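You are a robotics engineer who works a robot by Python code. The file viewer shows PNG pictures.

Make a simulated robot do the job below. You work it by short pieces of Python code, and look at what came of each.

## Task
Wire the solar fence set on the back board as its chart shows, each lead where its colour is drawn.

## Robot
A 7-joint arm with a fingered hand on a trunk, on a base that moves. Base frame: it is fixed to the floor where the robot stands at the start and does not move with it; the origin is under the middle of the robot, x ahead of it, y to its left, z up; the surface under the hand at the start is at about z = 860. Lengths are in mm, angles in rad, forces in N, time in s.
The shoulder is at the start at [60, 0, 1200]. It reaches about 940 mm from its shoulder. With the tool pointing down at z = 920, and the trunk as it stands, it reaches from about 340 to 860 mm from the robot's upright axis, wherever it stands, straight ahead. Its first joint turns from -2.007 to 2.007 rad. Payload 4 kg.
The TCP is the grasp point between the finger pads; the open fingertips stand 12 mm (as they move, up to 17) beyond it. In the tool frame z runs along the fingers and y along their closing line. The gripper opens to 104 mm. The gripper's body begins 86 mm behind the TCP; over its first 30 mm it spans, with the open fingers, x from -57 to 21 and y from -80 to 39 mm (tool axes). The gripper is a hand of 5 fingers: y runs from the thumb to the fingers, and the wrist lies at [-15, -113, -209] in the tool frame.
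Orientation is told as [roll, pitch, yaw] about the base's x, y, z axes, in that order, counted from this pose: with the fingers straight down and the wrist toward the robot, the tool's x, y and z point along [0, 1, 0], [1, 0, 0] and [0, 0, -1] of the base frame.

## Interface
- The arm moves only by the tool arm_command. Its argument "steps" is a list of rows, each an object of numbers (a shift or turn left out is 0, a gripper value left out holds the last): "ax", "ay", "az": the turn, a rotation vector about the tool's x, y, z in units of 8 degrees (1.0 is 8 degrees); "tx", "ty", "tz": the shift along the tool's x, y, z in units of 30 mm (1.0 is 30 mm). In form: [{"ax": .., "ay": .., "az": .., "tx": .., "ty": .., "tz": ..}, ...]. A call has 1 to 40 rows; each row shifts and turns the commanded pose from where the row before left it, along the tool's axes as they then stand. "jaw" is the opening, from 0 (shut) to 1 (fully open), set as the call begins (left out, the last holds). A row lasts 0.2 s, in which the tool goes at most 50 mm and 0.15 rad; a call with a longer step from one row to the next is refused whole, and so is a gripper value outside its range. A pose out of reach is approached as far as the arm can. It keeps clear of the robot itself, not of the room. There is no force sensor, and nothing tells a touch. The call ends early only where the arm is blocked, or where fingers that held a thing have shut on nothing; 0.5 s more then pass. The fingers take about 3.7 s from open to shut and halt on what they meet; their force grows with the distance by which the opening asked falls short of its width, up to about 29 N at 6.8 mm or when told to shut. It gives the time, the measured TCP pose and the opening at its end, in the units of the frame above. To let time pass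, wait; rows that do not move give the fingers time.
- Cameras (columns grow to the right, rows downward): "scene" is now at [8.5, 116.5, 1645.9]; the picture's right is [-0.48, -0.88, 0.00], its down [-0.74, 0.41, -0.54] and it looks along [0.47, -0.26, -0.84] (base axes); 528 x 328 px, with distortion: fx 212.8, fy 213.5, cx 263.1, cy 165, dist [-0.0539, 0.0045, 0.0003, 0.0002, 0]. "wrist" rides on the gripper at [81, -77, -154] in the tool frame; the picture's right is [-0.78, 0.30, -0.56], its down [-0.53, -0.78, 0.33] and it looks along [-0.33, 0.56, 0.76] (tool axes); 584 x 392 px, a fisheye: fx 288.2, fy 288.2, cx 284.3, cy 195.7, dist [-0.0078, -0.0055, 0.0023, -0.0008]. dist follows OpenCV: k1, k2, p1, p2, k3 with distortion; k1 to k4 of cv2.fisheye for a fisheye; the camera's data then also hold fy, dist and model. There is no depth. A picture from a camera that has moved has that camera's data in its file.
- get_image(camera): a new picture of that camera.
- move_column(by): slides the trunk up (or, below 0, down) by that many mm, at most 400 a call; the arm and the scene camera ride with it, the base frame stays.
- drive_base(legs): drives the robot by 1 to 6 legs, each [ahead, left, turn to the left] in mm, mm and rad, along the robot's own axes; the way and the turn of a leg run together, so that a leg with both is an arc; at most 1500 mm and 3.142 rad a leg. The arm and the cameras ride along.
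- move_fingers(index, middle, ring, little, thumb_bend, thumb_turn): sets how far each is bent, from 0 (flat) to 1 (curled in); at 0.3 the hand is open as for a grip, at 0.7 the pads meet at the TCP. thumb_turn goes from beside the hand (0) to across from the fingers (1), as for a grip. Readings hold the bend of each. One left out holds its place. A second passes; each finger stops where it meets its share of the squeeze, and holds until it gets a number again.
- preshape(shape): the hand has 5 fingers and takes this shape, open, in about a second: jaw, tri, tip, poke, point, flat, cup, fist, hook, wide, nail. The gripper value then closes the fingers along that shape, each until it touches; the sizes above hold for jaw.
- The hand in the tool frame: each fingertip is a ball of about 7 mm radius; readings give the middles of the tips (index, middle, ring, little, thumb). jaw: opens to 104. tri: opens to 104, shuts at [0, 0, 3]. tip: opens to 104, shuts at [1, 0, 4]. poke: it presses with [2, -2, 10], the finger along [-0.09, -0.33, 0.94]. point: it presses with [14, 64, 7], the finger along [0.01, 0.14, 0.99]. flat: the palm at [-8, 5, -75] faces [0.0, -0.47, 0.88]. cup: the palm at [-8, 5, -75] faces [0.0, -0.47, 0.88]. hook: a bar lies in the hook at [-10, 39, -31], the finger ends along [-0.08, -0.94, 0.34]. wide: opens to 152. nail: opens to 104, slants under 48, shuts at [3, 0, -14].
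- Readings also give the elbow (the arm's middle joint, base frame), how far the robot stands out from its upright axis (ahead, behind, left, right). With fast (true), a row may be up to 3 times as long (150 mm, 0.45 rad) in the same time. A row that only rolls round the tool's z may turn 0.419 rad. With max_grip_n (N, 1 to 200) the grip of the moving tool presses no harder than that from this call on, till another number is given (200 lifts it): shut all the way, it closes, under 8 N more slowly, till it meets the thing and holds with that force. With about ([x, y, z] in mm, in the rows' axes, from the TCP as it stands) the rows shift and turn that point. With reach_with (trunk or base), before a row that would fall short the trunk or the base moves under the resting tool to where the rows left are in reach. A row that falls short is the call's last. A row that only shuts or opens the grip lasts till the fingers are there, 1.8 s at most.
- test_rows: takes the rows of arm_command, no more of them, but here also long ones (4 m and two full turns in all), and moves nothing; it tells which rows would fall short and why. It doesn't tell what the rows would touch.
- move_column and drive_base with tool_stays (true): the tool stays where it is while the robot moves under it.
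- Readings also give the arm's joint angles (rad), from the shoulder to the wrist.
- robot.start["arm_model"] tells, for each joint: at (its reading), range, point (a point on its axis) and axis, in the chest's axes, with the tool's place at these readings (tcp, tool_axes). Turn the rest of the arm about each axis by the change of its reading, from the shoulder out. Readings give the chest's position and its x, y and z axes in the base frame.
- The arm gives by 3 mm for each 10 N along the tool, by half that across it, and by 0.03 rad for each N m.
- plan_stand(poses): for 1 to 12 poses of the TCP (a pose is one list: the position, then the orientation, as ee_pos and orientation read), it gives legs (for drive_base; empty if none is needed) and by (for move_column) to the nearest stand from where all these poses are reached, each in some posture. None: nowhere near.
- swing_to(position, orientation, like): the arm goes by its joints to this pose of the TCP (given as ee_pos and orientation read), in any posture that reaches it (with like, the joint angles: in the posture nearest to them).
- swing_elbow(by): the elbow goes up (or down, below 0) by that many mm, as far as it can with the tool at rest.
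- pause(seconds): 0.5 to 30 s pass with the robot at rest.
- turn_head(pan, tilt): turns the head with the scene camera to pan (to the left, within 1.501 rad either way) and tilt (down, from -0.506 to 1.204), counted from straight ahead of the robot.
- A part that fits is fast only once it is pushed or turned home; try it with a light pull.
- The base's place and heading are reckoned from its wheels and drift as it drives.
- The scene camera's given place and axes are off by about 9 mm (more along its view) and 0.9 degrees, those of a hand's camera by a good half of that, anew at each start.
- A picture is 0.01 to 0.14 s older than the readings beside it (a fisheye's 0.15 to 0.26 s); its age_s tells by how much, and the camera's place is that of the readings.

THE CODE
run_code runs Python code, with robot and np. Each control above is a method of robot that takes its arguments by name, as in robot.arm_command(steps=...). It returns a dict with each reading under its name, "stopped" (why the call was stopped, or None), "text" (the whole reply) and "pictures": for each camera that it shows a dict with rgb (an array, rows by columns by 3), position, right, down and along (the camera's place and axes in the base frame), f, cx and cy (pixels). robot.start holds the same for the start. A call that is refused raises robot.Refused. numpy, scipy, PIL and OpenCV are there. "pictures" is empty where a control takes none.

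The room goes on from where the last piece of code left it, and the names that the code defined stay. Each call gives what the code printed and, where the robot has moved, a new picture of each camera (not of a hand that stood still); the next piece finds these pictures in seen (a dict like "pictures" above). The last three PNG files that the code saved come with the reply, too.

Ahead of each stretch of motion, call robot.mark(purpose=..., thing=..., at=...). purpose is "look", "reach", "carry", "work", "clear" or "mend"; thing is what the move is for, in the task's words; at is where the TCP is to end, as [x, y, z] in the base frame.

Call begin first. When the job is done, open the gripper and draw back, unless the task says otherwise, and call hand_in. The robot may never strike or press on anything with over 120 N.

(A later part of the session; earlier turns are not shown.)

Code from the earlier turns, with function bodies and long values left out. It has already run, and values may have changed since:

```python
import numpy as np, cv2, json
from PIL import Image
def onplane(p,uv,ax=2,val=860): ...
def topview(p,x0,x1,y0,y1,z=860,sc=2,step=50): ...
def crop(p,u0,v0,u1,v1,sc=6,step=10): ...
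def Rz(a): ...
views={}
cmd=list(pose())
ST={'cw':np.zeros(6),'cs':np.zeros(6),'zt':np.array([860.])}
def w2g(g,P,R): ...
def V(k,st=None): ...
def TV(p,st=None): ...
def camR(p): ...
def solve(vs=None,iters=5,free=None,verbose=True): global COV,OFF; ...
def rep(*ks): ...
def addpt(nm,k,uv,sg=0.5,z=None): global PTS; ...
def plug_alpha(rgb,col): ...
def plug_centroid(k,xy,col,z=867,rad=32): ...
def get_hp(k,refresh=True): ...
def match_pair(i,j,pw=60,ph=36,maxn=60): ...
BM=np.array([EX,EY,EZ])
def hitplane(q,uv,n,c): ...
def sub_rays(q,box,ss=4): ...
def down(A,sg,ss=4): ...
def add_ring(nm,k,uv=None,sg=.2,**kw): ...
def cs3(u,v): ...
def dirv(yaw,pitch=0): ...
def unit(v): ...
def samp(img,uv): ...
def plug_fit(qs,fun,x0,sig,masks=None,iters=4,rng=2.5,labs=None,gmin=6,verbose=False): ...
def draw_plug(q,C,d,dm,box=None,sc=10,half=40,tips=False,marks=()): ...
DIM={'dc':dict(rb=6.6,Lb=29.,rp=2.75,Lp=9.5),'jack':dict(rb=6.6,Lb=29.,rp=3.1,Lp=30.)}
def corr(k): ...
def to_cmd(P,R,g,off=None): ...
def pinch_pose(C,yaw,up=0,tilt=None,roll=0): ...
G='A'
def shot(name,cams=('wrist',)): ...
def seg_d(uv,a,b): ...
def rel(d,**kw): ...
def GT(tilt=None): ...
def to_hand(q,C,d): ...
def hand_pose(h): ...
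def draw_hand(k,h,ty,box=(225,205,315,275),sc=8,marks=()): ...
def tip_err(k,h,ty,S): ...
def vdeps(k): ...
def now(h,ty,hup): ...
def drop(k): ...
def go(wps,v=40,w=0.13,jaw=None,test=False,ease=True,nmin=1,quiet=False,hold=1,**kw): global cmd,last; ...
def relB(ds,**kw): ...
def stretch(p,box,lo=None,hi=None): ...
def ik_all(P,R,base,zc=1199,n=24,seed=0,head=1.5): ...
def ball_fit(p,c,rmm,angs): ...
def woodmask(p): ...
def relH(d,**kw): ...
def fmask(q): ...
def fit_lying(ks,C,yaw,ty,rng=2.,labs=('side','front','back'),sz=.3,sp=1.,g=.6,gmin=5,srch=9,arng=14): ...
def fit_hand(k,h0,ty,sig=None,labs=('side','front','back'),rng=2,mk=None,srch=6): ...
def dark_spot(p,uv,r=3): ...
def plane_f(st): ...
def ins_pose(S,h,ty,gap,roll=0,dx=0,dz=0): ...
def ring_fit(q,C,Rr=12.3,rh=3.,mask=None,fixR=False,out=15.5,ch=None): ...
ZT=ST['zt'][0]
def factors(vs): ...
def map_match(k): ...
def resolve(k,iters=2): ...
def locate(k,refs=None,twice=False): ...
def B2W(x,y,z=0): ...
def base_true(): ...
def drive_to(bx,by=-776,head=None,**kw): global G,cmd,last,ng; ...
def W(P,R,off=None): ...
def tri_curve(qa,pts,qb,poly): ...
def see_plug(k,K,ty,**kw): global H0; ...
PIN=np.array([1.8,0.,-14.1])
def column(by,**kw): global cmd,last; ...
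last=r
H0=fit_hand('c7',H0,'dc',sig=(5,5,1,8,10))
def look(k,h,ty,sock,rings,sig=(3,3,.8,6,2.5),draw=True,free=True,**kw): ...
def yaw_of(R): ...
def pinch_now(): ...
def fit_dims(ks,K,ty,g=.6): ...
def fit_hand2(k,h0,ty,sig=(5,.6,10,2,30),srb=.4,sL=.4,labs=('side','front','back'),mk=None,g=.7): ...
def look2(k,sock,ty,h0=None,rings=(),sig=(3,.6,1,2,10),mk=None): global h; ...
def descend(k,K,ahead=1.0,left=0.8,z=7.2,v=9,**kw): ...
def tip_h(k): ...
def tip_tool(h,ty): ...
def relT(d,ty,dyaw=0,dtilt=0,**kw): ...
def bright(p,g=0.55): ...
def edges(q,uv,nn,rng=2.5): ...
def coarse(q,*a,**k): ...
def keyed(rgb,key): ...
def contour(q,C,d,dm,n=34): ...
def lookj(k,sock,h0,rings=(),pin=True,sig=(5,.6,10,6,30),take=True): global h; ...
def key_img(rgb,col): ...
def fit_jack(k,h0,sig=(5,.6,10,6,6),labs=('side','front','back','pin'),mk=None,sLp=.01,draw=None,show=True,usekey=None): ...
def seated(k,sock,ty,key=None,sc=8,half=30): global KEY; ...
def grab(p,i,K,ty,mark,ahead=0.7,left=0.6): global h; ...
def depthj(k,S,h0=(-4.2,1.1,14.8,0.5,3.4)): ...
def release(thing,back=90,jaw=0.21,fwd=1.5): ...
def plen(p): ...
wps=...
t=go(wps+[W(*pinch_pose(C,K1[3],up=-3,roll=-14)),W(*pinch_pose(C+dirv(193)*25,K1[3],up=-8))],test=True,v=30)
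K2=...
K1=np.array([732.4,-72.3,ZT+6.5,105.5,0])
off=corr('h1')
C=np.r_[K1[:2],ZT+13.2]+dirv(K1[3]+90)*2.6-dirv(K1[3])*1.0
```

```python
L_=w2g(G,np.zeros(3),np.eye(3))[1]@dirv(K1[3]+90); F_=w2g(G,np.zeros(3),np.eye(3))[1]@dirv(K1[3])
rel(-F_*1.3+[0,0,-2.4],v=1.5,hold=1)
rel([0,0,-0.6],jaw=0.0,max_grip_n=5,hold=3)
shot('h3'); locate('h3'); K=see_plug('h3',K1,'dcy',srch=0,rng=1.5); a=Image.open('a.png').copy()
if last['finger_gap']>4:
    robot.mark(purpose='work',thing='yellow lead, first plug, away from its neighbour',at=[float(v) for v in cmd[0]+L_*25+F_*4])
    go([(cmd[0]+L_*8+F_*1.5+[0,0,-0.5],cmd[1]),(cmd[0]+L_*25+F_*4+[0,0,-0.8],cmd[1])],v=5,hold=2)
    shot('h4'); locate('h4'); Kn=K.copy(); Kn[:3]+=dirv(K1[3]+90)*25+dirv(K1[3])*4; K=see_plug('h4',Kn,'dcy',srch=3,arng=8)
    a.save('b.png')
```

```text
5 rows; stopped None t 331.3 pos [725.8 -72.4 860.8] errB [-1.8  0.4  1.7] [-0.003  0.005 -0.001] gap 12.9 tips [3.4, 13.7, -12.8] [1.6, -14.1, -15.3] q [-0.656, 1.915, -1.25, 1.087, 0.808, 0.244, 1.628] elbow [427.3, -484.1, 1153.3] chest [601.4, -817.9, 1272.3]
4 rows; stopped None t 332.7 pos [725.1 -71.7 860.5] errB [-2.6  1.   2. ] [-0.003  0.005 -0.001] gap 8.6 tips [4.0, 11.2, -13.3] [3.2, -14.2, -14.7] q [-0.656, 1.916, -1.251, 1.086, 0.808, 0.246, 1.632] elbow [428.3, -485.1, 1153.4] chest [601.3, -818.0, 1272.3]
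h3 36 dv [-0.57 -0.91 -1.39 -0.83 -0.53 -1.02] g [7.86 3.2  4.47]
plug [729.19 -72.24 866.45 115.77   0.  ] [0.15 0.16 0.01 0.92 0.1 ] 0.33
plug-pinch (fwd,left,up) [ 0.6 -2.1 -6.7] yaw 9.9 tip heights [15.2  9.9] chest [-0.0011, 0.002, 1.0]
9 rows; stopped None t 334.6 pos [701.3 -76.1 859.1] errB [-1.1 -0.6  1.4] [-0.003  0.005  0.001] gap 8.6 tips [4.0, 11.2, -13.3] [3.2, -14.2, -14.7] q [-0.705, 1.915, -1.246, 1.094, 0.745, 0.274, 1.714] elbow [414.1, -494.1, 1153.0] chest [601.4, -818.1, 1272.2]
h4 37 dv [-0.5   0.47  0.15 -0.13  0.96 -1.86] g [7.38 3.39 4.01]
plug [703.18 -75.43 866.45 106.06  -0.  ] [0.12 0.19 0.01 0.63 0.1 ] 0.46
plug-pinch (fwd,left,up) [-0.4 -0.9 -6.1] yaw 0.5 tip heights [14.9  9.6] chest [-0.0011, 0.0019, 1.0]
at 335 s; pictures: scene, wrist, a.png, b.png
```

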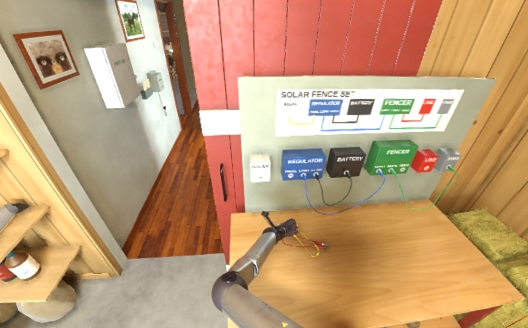

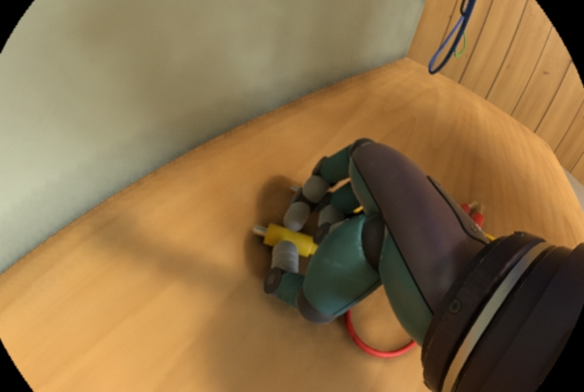

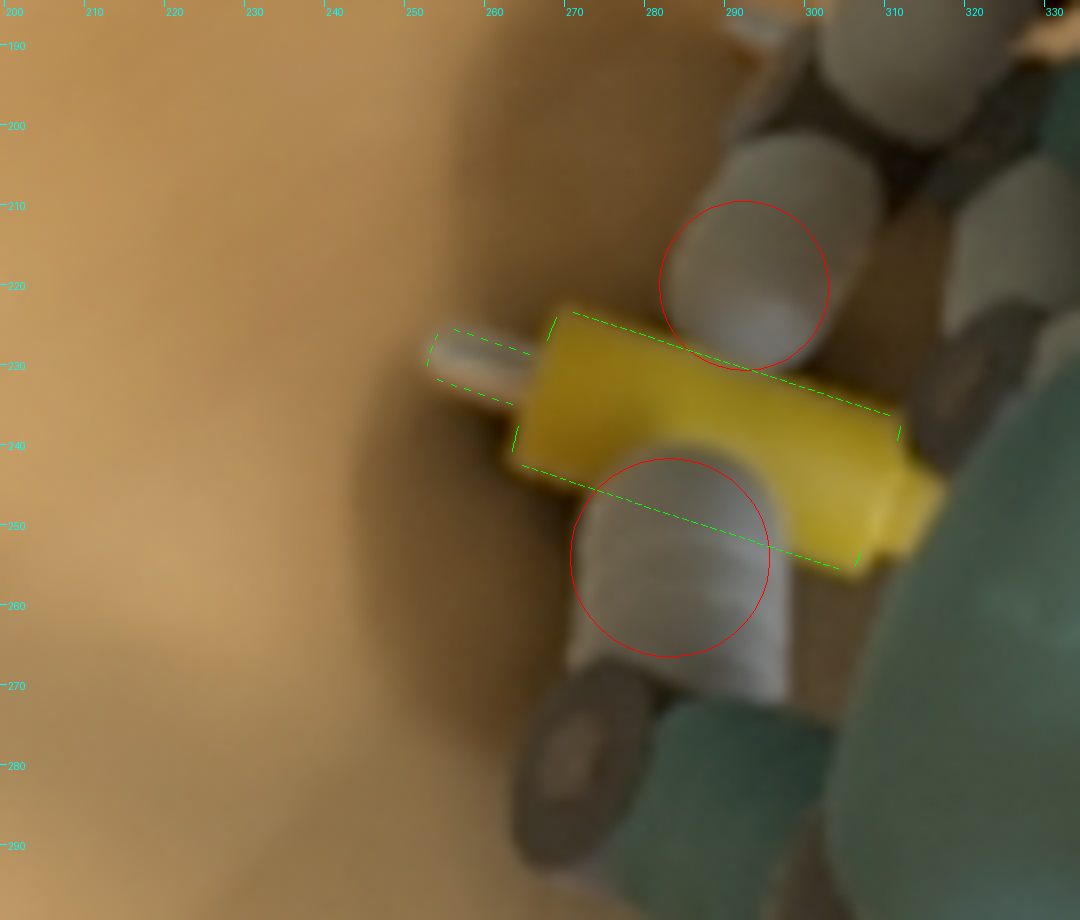

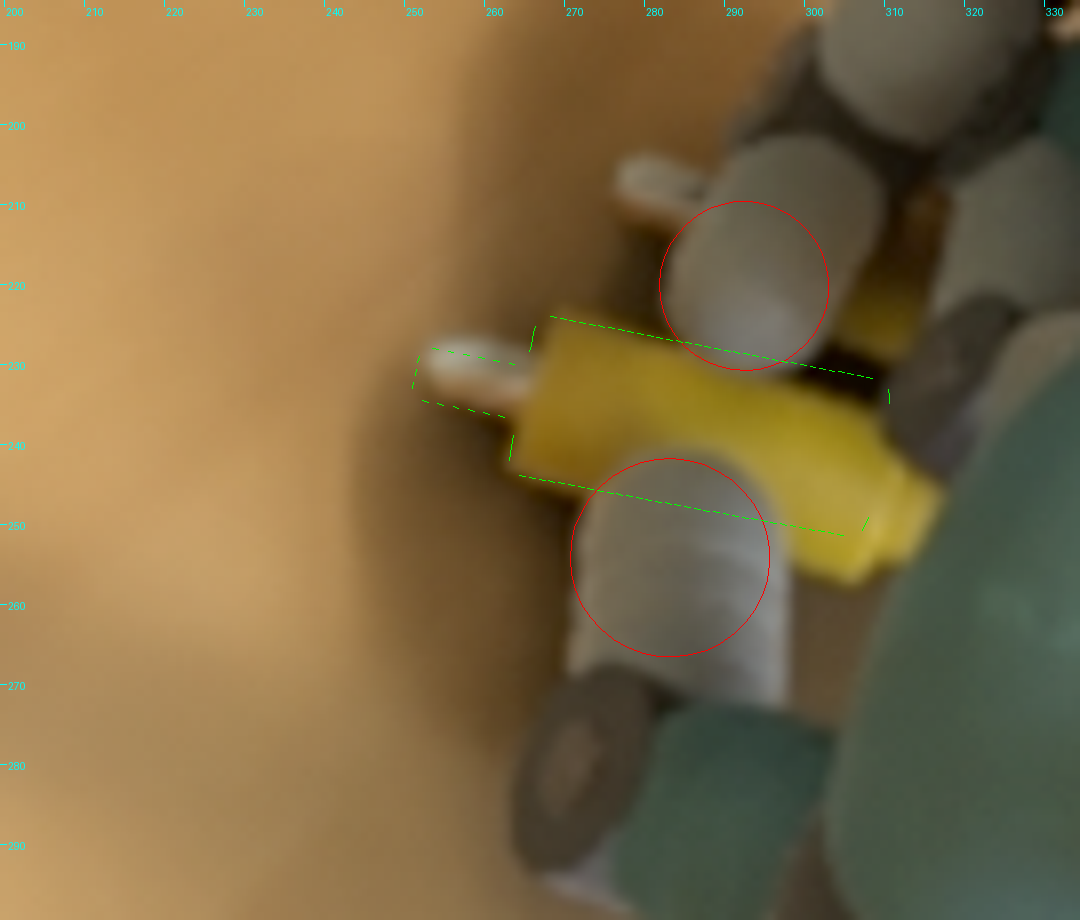

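```python
print(onplane(V('h4'),np.array([290,186.5]),2,ZT+6.6))
K[3]=105.3
robot.mark(purpose='reach',thing='yellow lead, first plug',at=[float(v) for v in W(*pinch_pose(np.r_[K[:2],ZT+7.2],K[3]))[0]])
off=corr('h4'); C=np.r_[K[:2],ZT+7.0]-dirv(K[3])*1.4
go([W(*pinch_pose(C,K[3],up=5.5,roll=-9),off=off),W(*pinch_pose(C,K[3],up=3,roll=-2),off=off),W(*pinch_pose(C,K[3]),off=off)],v=3,w=.07,jaw=0.19,max_grip_n=200,hold=2)
shot('h5'); locate('h5'); K=see_plug('h5',K,'dcy',srch=4); print(tip_h('h5'),H0)
```

```text
[749.665 -50.432 866.547]
8 rows; stopped None t 336.3 pos [698.2 -75.4 853.9] errB [-1.9  0.9  1.4] [0.004 0.002 0.003] gap 20.0 tips [2.4, 16.6, -12.2] [3.2, -18.8, -14.9] q [-0.527, 1.658, -0.897, 1.112, 0.73, 0.168, 1.407] elbow [457.0, -452.3, 1240.2] chest [601.4, -818.0, 1272.2]
h5 48 dv [-1.25  0.28 -0.27  0.66 -3.43 -2.18] g [6.8  3.5  3.61]
plug [705.24 -75.56 866.45 113.34  -0.  ] [0.07 0.12 0.01 0.35 0.1 ] 0.24
plug-pinch (fwd,left,up) [-0.9 -3.9 -0.8] yaw 7.9 tip heights [6.1 8.5] chest [-0.001, 0.002, 1.0]
7.909957292816102 [-4.788 -2.799 12.451  7.88  -0.174]
at 336 s; pictures: scene, wrist, a.png
```

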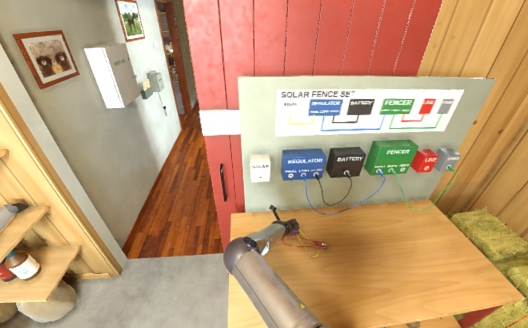

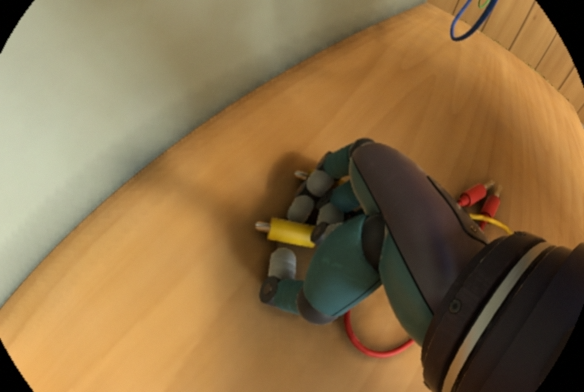

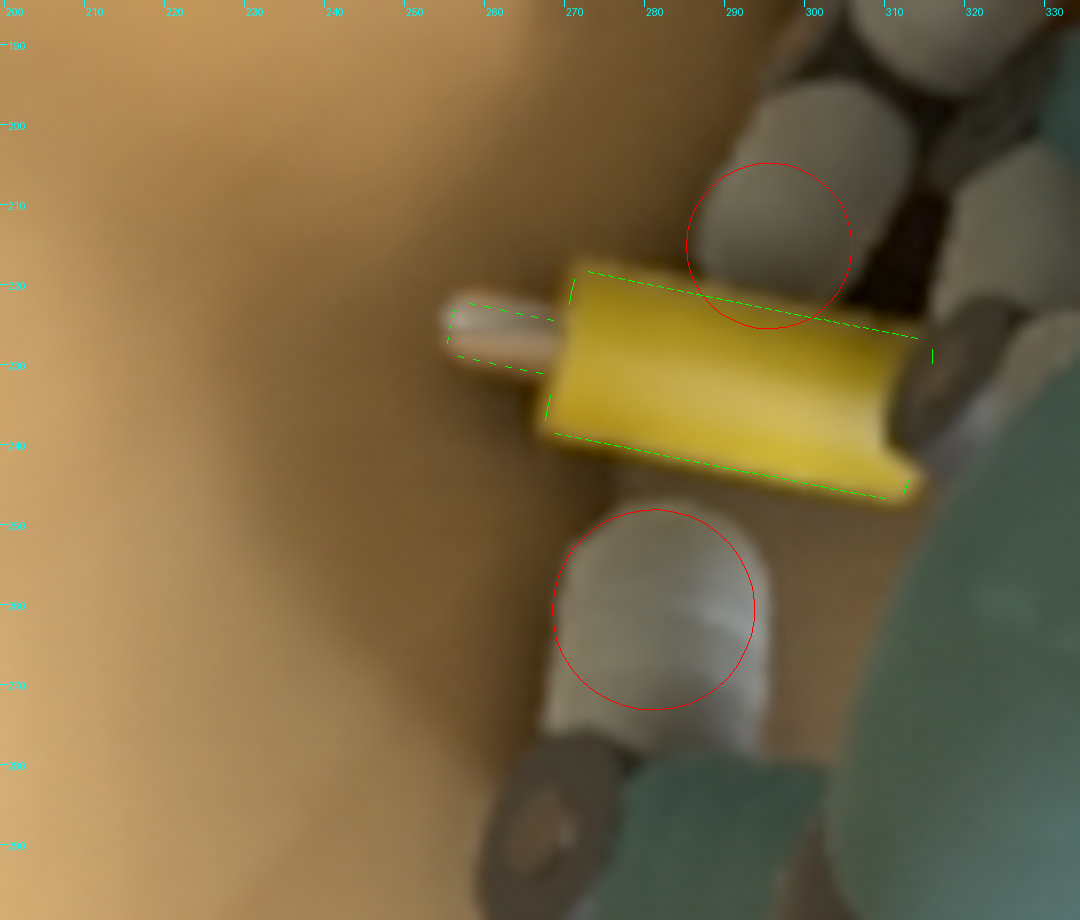

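```python
Pp=cmd[0]+cmd[1]@PIN+cmd[1]@GT()@np.array([-1.8,-2.5,-0.6]); Rn=Rz(np.radians(3.5))@cmd[1]
go([(Pp-Rn@PIN,Rn)],v=3,hold=0,quiet=True)
relH([0,0,-0.4],jaw=0.0,max_grip_n=200,hold=4)
shot('h6'); locate('h6'); K=see_plug('h6',K,'dcy',srch=5); print(tip_h('h6'),H0)
if 4<last['finger_gap']<11:
    robot.mark(purpose='carry',thing='yellow lead, first plug, out of the tangle',at=[740.,-350.,1290.])
    relH([-2,0,22],v=5,hold=1); shot('h7')
    h=fit_hand2('h7',[H0[0],1.3,12.8,2,3],'dcy',sig=(5,.6,10,5,3))[:5]; draw_hand('h7',h,'dcy',box=(225,185,335,290)).save('a.png')
```

```text
5 rows; stopped None t 339.4 pos [702.  -77.3 853.1] errB [-0.7  0.3  1.6] [ 0.    -0.001  0.   ] gap 8.7 tips [3.0, 11.0, -14.7] [4.0, -10.3, -15.9] q [-0.476, 1.611, -0.803, 1.134, 0.688, 0.084, 1.304] elbow [473.7, -440.4, 1254.0] chest [601.5, -818.3, 1272.1]
h6 46 dv [-0.4   0.76 -1.    1.42  0.6   0.49] g [6.77 3.62 3.69]
plug [706.42 -76.26 866.45 111.87  -0.  ] [0.1  0.13 0.01 0.46 0.1 ] 0.28
plug-pinch (fwd,left,up) [ 0.7 -0.1 -1.4] yaw 2.9 tip heights [7.3 8.6] chest [-0.001, 0.0018, 1.0]
6.676076735324955 [-3.353 -0.439 13.704  2.916 -0.161]
8 rows; stopped None t 341.2 pos [701.8 -79.6 873.9] errB [-1.3 -0.1  0.4] [ 0.    -0.001  0.   ] gap 7.6 tips [3.8, 10.1, -13.9] [3.5, -12.2, -15.6] q [-0.478, 1.546, -0.782, 1.19, 0.67, 0.075, 1.274] elbow [469.7, -440.6, 1277.6] chest [601.6, -817.7, 1272.1]
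h7 [-2.92  1.27 16.92  3.71  2.26  6.57 29.27] [0.2  0.54 1.1  1.34 2.65 0.07 0.27] 0.21 uv [288.1 234.3] slope 16.5
at 341 s; pictures: scene, wrist, a.png
```

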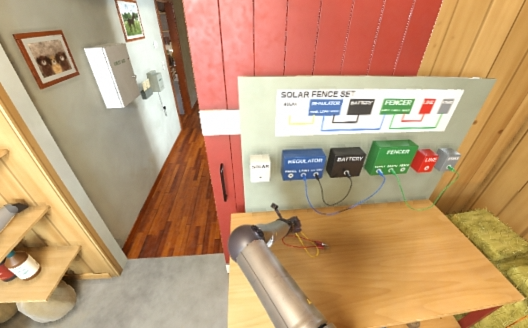

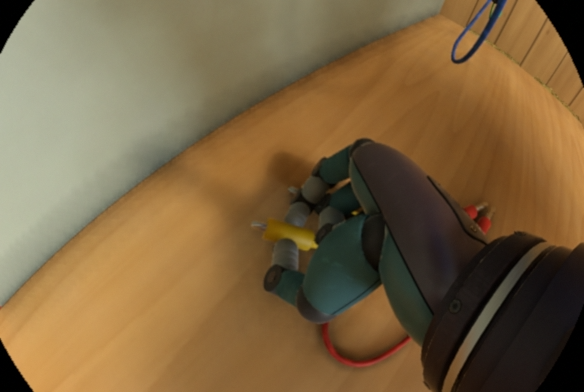

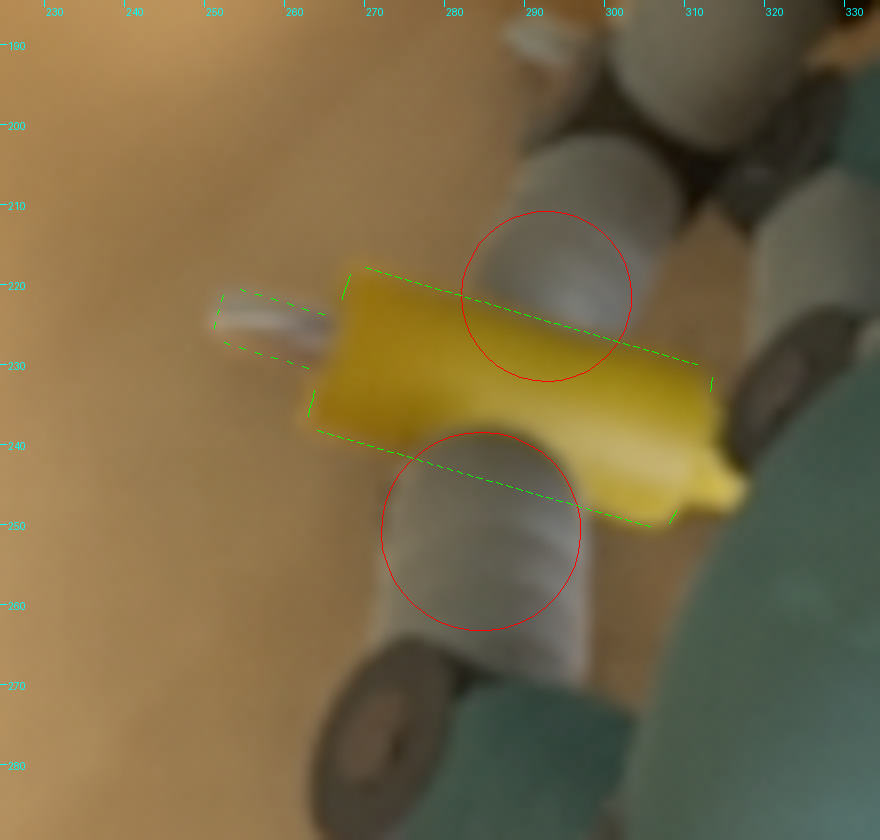

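```python
wps=[W(*pinch_pose([708,-135,950],109)),W(*pinch_pose([740,-230,1040],108)),W(*pinch_pose([765,-275,1150],106))]
t=go(wps+[W(*pinch_pose([770,-290,1400],104))],test=True,v=25)
if 'every row' in t['text']:
    go(wps,v=20,hold=3)
    shot('h8',('scene','wrist'))
    crop(V('h8s'),260,190,380,300,sc=9).save('a.png')
```

```text
27 every row is in reach

22 rows; stopped None t 345.7 pos [ 755.9 -275.1 1138.2] errB [-2.9 -1.   1.5] [-0.    -0.001  0.002] gap 7.5 tips [3.8, 10.1, -13.9] [4.2, -10.7, -16.0] q [-0.599, 0.571, -0.867, 2.075, 0.394, -0.014, 0.956] elbow [512.3, -597.7, 1567.3] chest [602.1, -819.1, 1270.9]
at 346 s; pictures: scene, wrist, a.png
```

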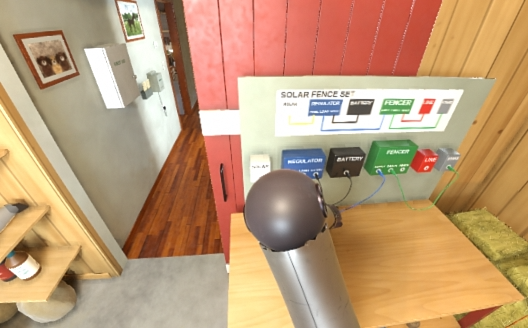

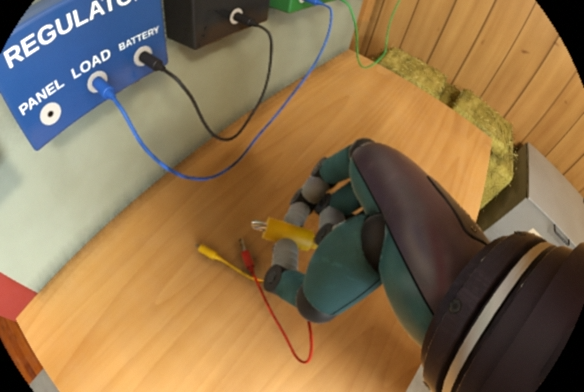

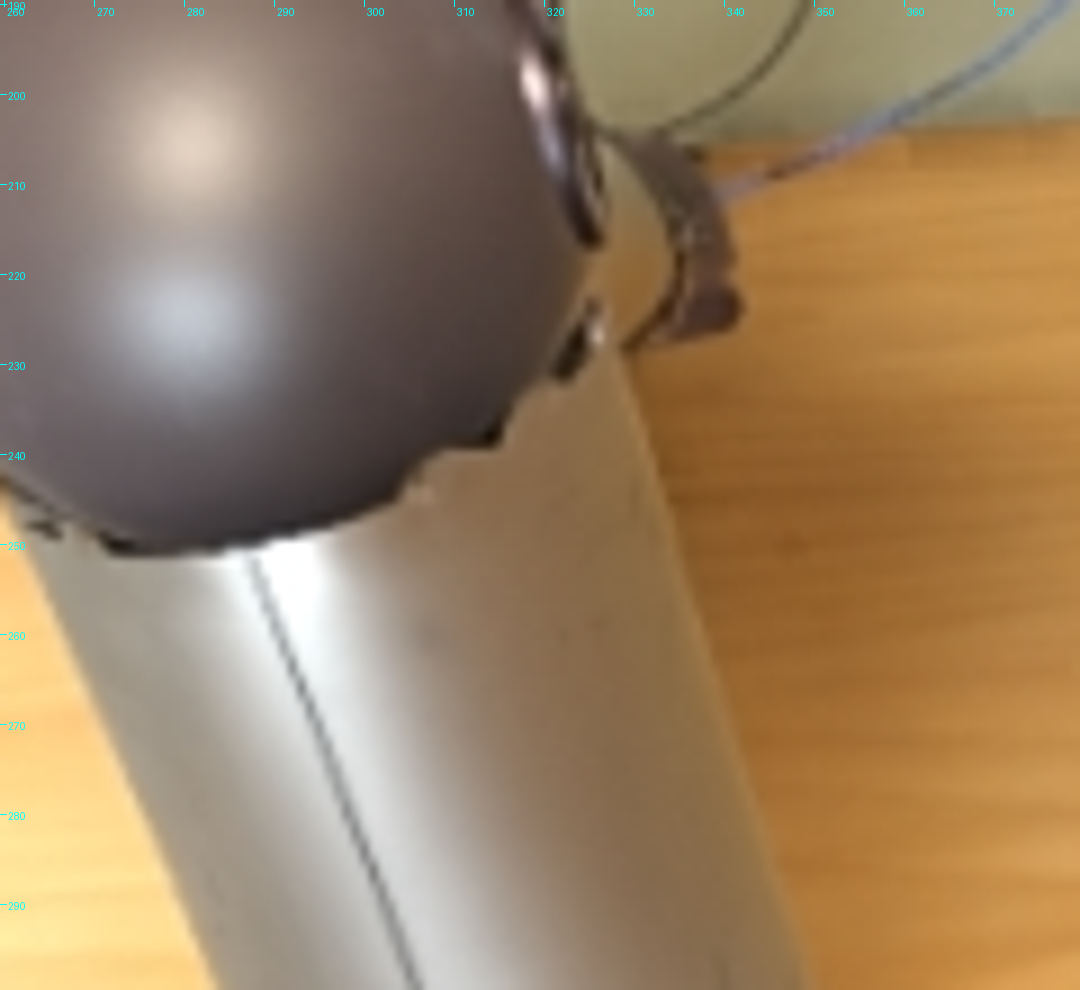

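```python
topview(V('h8'),600,950,-420,-70,z=864,sc=3).save('a.png')
h=fit_hand2('h8',[-2.5,.3,14.5,2,5],'dcy',sig=(5,.6,10,5,5))[:5]
```

```text
h8 [-3.18  0.23 14.89  2.95  2.23  6.55 29.2 ] [0.27 0.55 1.12 1.94 3.84 0.08 0.28] 0.14 uv [288.5 234.4] slope 17.2
at 346 s; pictures: a.png
```

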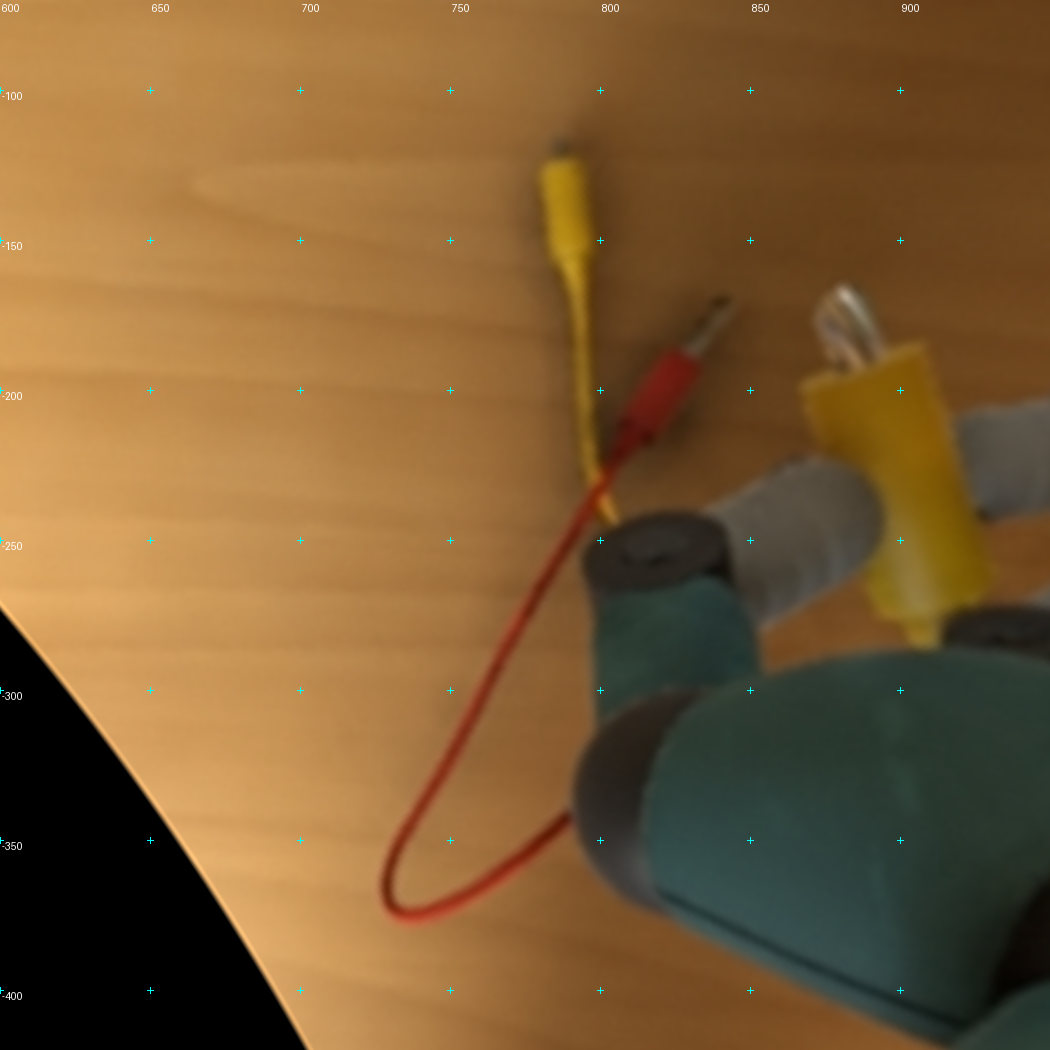

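```python
wps=[W(*pinch_pose([700,-262,1270],100))]
t=go(wps,test=True,v=16)
if 'every row' in t['text']:
    go(wps,v=16,hold=3)
    shot('h9',('scene','wrist'))
    crop(V('h9s'),250,180,380,300,sc=8).save('a.png'); topview(V('h9'),600,950,-420,-70,z=864,sc=3).save('b.png')
```

```text
12 every row is in reach

14 rows; stopped None t 348.6 pos [ 691.4 -260.3 1257.7] errB [-3.1  0.5  1. ] [-0.003 -0.003  0.004] gap 7.4 tips [3.8, 10.1, -13.9] [4.2, -10.7, -16.0] q [-1.187, 0.651, -1.461, 1.908, 0.307, 0.497, 1.243] elbow [418.7, -665.3, 1549.4] chest [601.7, -819.3, 1271.7]
at 349 s; pictures: scene, wrist, a.png, b.png
```

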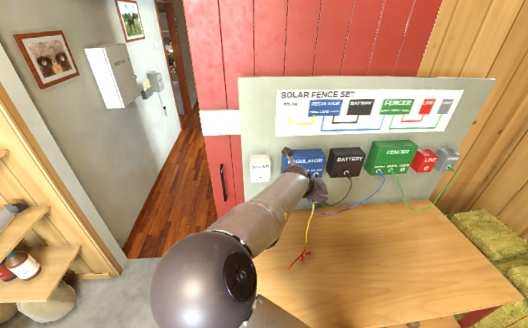

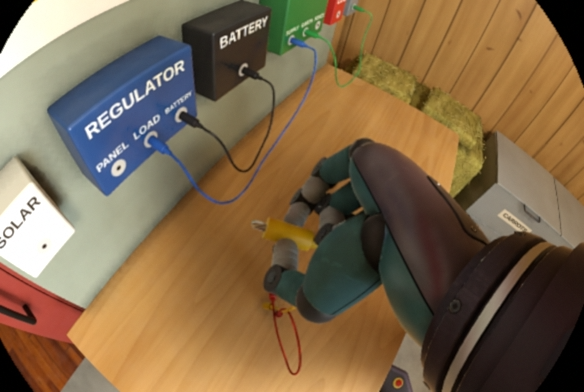

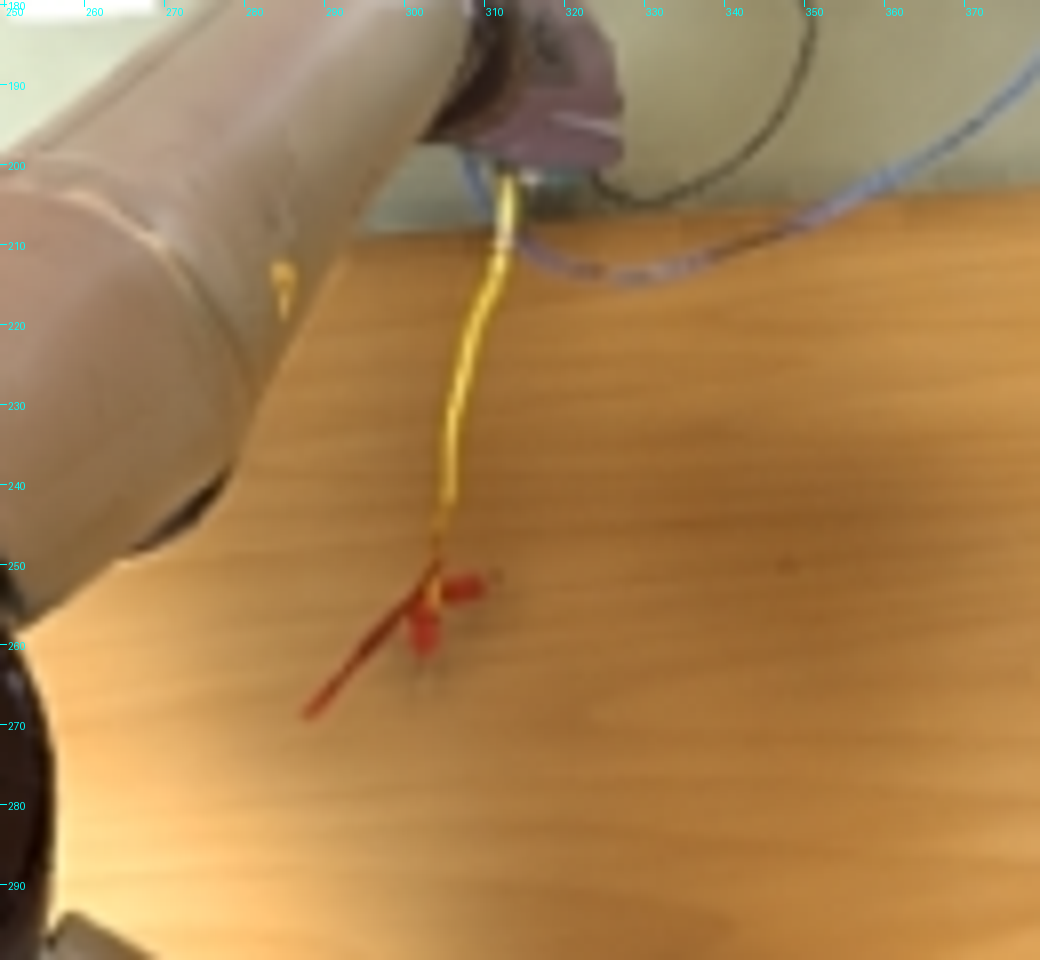

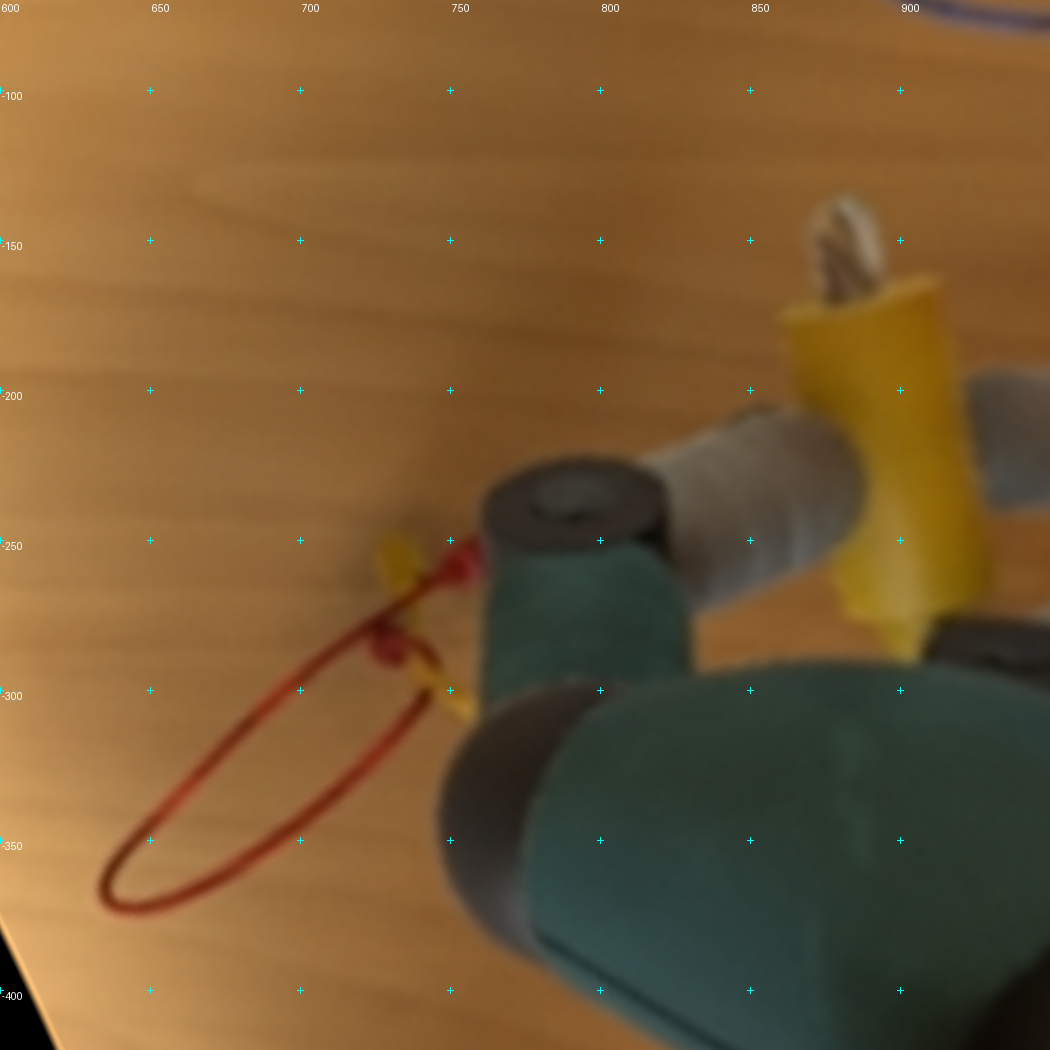

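```python
wps=[W(*pinch_pose([670,-235,1340],98))]
t=go(wps,test=True,v=10)
if 'every row' in t['text']:
    go(wps,v=10,hold=3)
    shot('h10',('scene','wrist'))
    crop(V('h10s'),240,180,370,300,sc=8).save('a.png'); crop(V('h10'),230,270,350,390,sc=8).save('b.png')
```

```text
11 every row is in reach

13 rows; stopped None t 351.4 pos [ 663.3 -234.8 1327.2] errB [-1.3 -1.   0.5] [-0.004  0.003  0.005] gap 7.5 tips [3.8, 10.1, -13.9] [4.0, -11.9, -16.8] q [-1.223, 0.675, -1.545, 1.689, 0.278, 0.759, 1.309] elbow [408.2, -668.7, 1543.4] chest [601.6, -819.2, 1271.7]
at 352 s; pictures: scene, wrist, a.png, b.png
```

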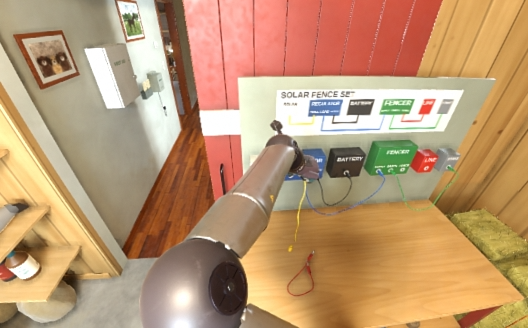

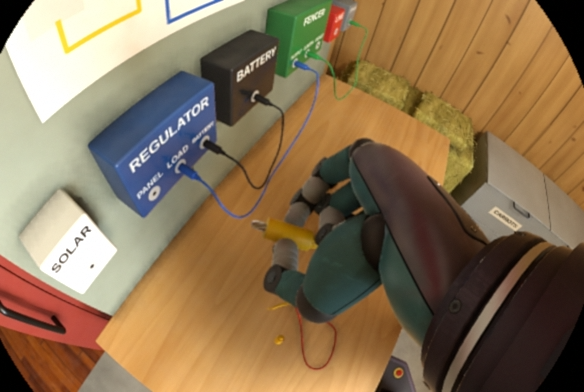

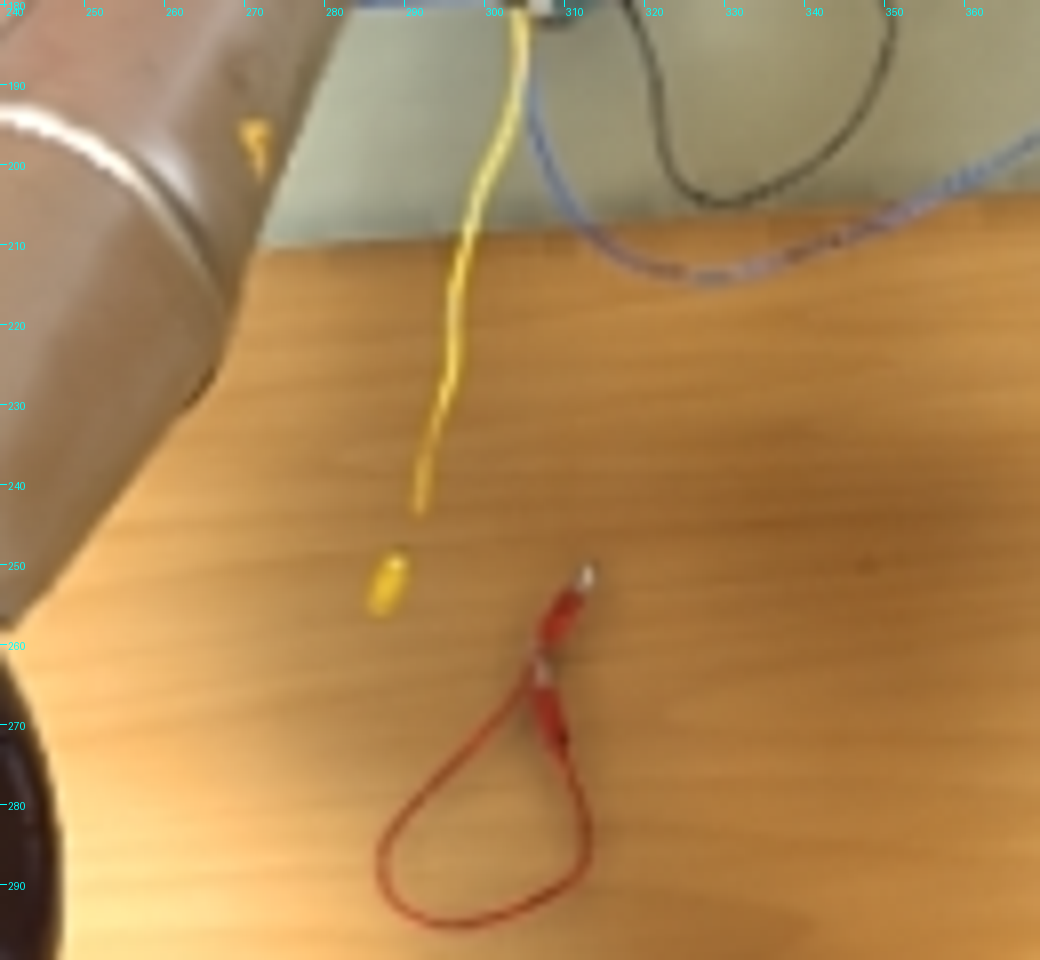

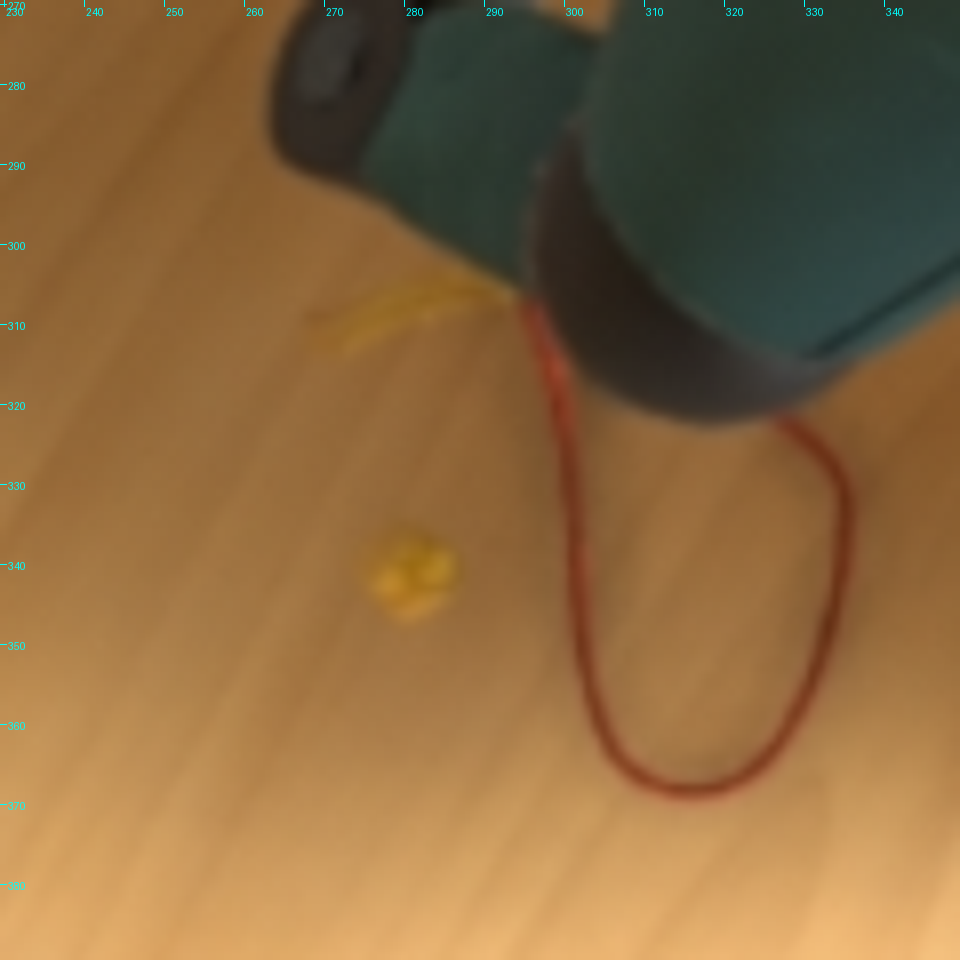

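```python
shot('h11',('scene','wrist')); locate('h11'); crop(V('h11s'),240,180,370,300,sc=6).save('b.png')
h=fit_hand2('h11',[-2.8,.3,14.8,2,4],'dcy',sig=(5,.6,10,5,5))[:5]
S=ST['psolar']; print(BM@S); NOSE=2
wps=[W(*pinch_pose(B2W(560,-180,1325),96)),W(*pinch_pose(B2W(478,-160,1280),93)),W(*pinch_pose(B2W(505,-110,1225),90)),W(*pinch_pose(B2W(558,-55,1172),86,tilt=27)),W(*ins_pose(S,h,'dcy',24))]
t=go(wps+[W(*ins_pose(S,h,'dcy',-18))],v=22,test=True)
```

```text
h11 28 dv [-0.54 -0.65 -0.41  0.61  0.21 -1.47] g [6.51 3.55 3.45]
h11 [-2.97  0.11 14.56  3.74  3.47  6.63 29.  ] [0.17 0.61 1.23 1.5  2.97 0.07 0.38] 0.16 uv [288.2 234.3] slope 17.0
[ 576.509   29.837 1160.024]
25 every row is in reach
at 355 s; pictures: scene, wrist, b.png
```

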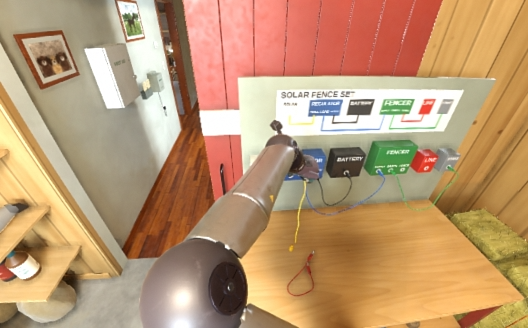

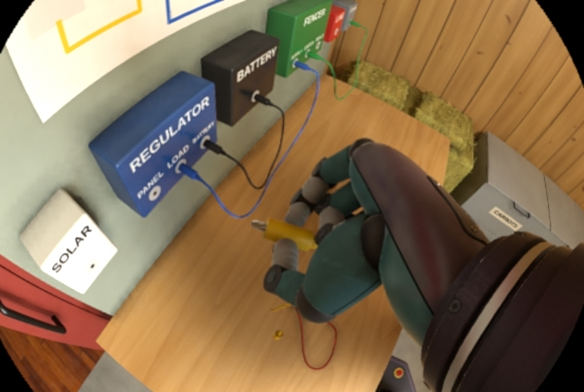

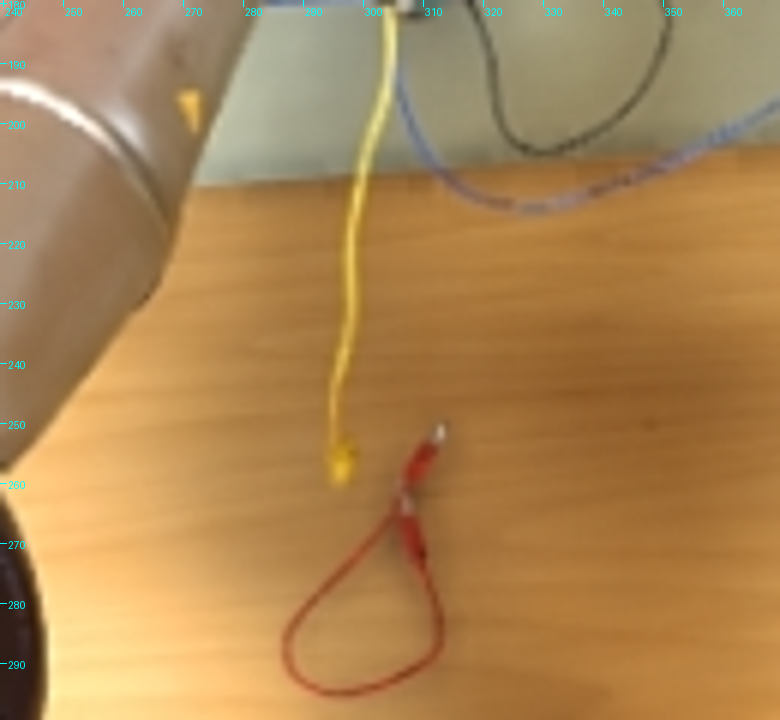

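```python
robot.mark(purpose='carry',thing='yellow lead, first plug, to SOLAR',at=[float(v) for v in W(*ins_pose(S,h,'dcy',-8.5))[0]])
go(wps,v=20,hold=3)
shot('h12',('scene','wrist')); locate('h12')
h=fit_hand2('h12',h,'dcy',sig=(5,.6,10,5,8))[:5]; tip_err('h12',h,'dcy',S)
q=V('h12'); draw_plug(TV(views['h12']),*hand_pose(h),DIM['dcy'],box=(185,180,325,275),sc=9,tips=True,marks=[q['R'].T@(S-q['P'])]).save('a.png')
```

```text
27 rows; stopped None t 360.7 pos [ 567.8  -60.5 1144.9] errB [-2.5 -0.4  0.3] [ 0.003  0.004 -0.001] gap 7.5 tips [3.8, 10.1, -13.9] [4.0, -11.9, -16.8] q [-0.768, 1.328, -1.257, 0.894, 0.471, 1.134, 1.918] elbow [396.0, -499.9, 1353.4] chest [601.1, -818.0, 1271.6]
h12 44 dv [-0.52  0.02 -0.43  0.32  0.31 -0.05] g [6.44 3.55 3.47]
h12 [-2.67 -0.04 14.33  4.7   6.22  6.75 29.01] [0.16 0.59 1.2  1.88 3.67 0.07 0.37] 0.25 uv [287.7 234.1] slope 17.4
h12 tip-socket (right,in,up) [ -2.76 -24.13   1.03] axis right/up deg [-0.9  4.9]
at 361 s; pictures: scene, wrist, a.png
```

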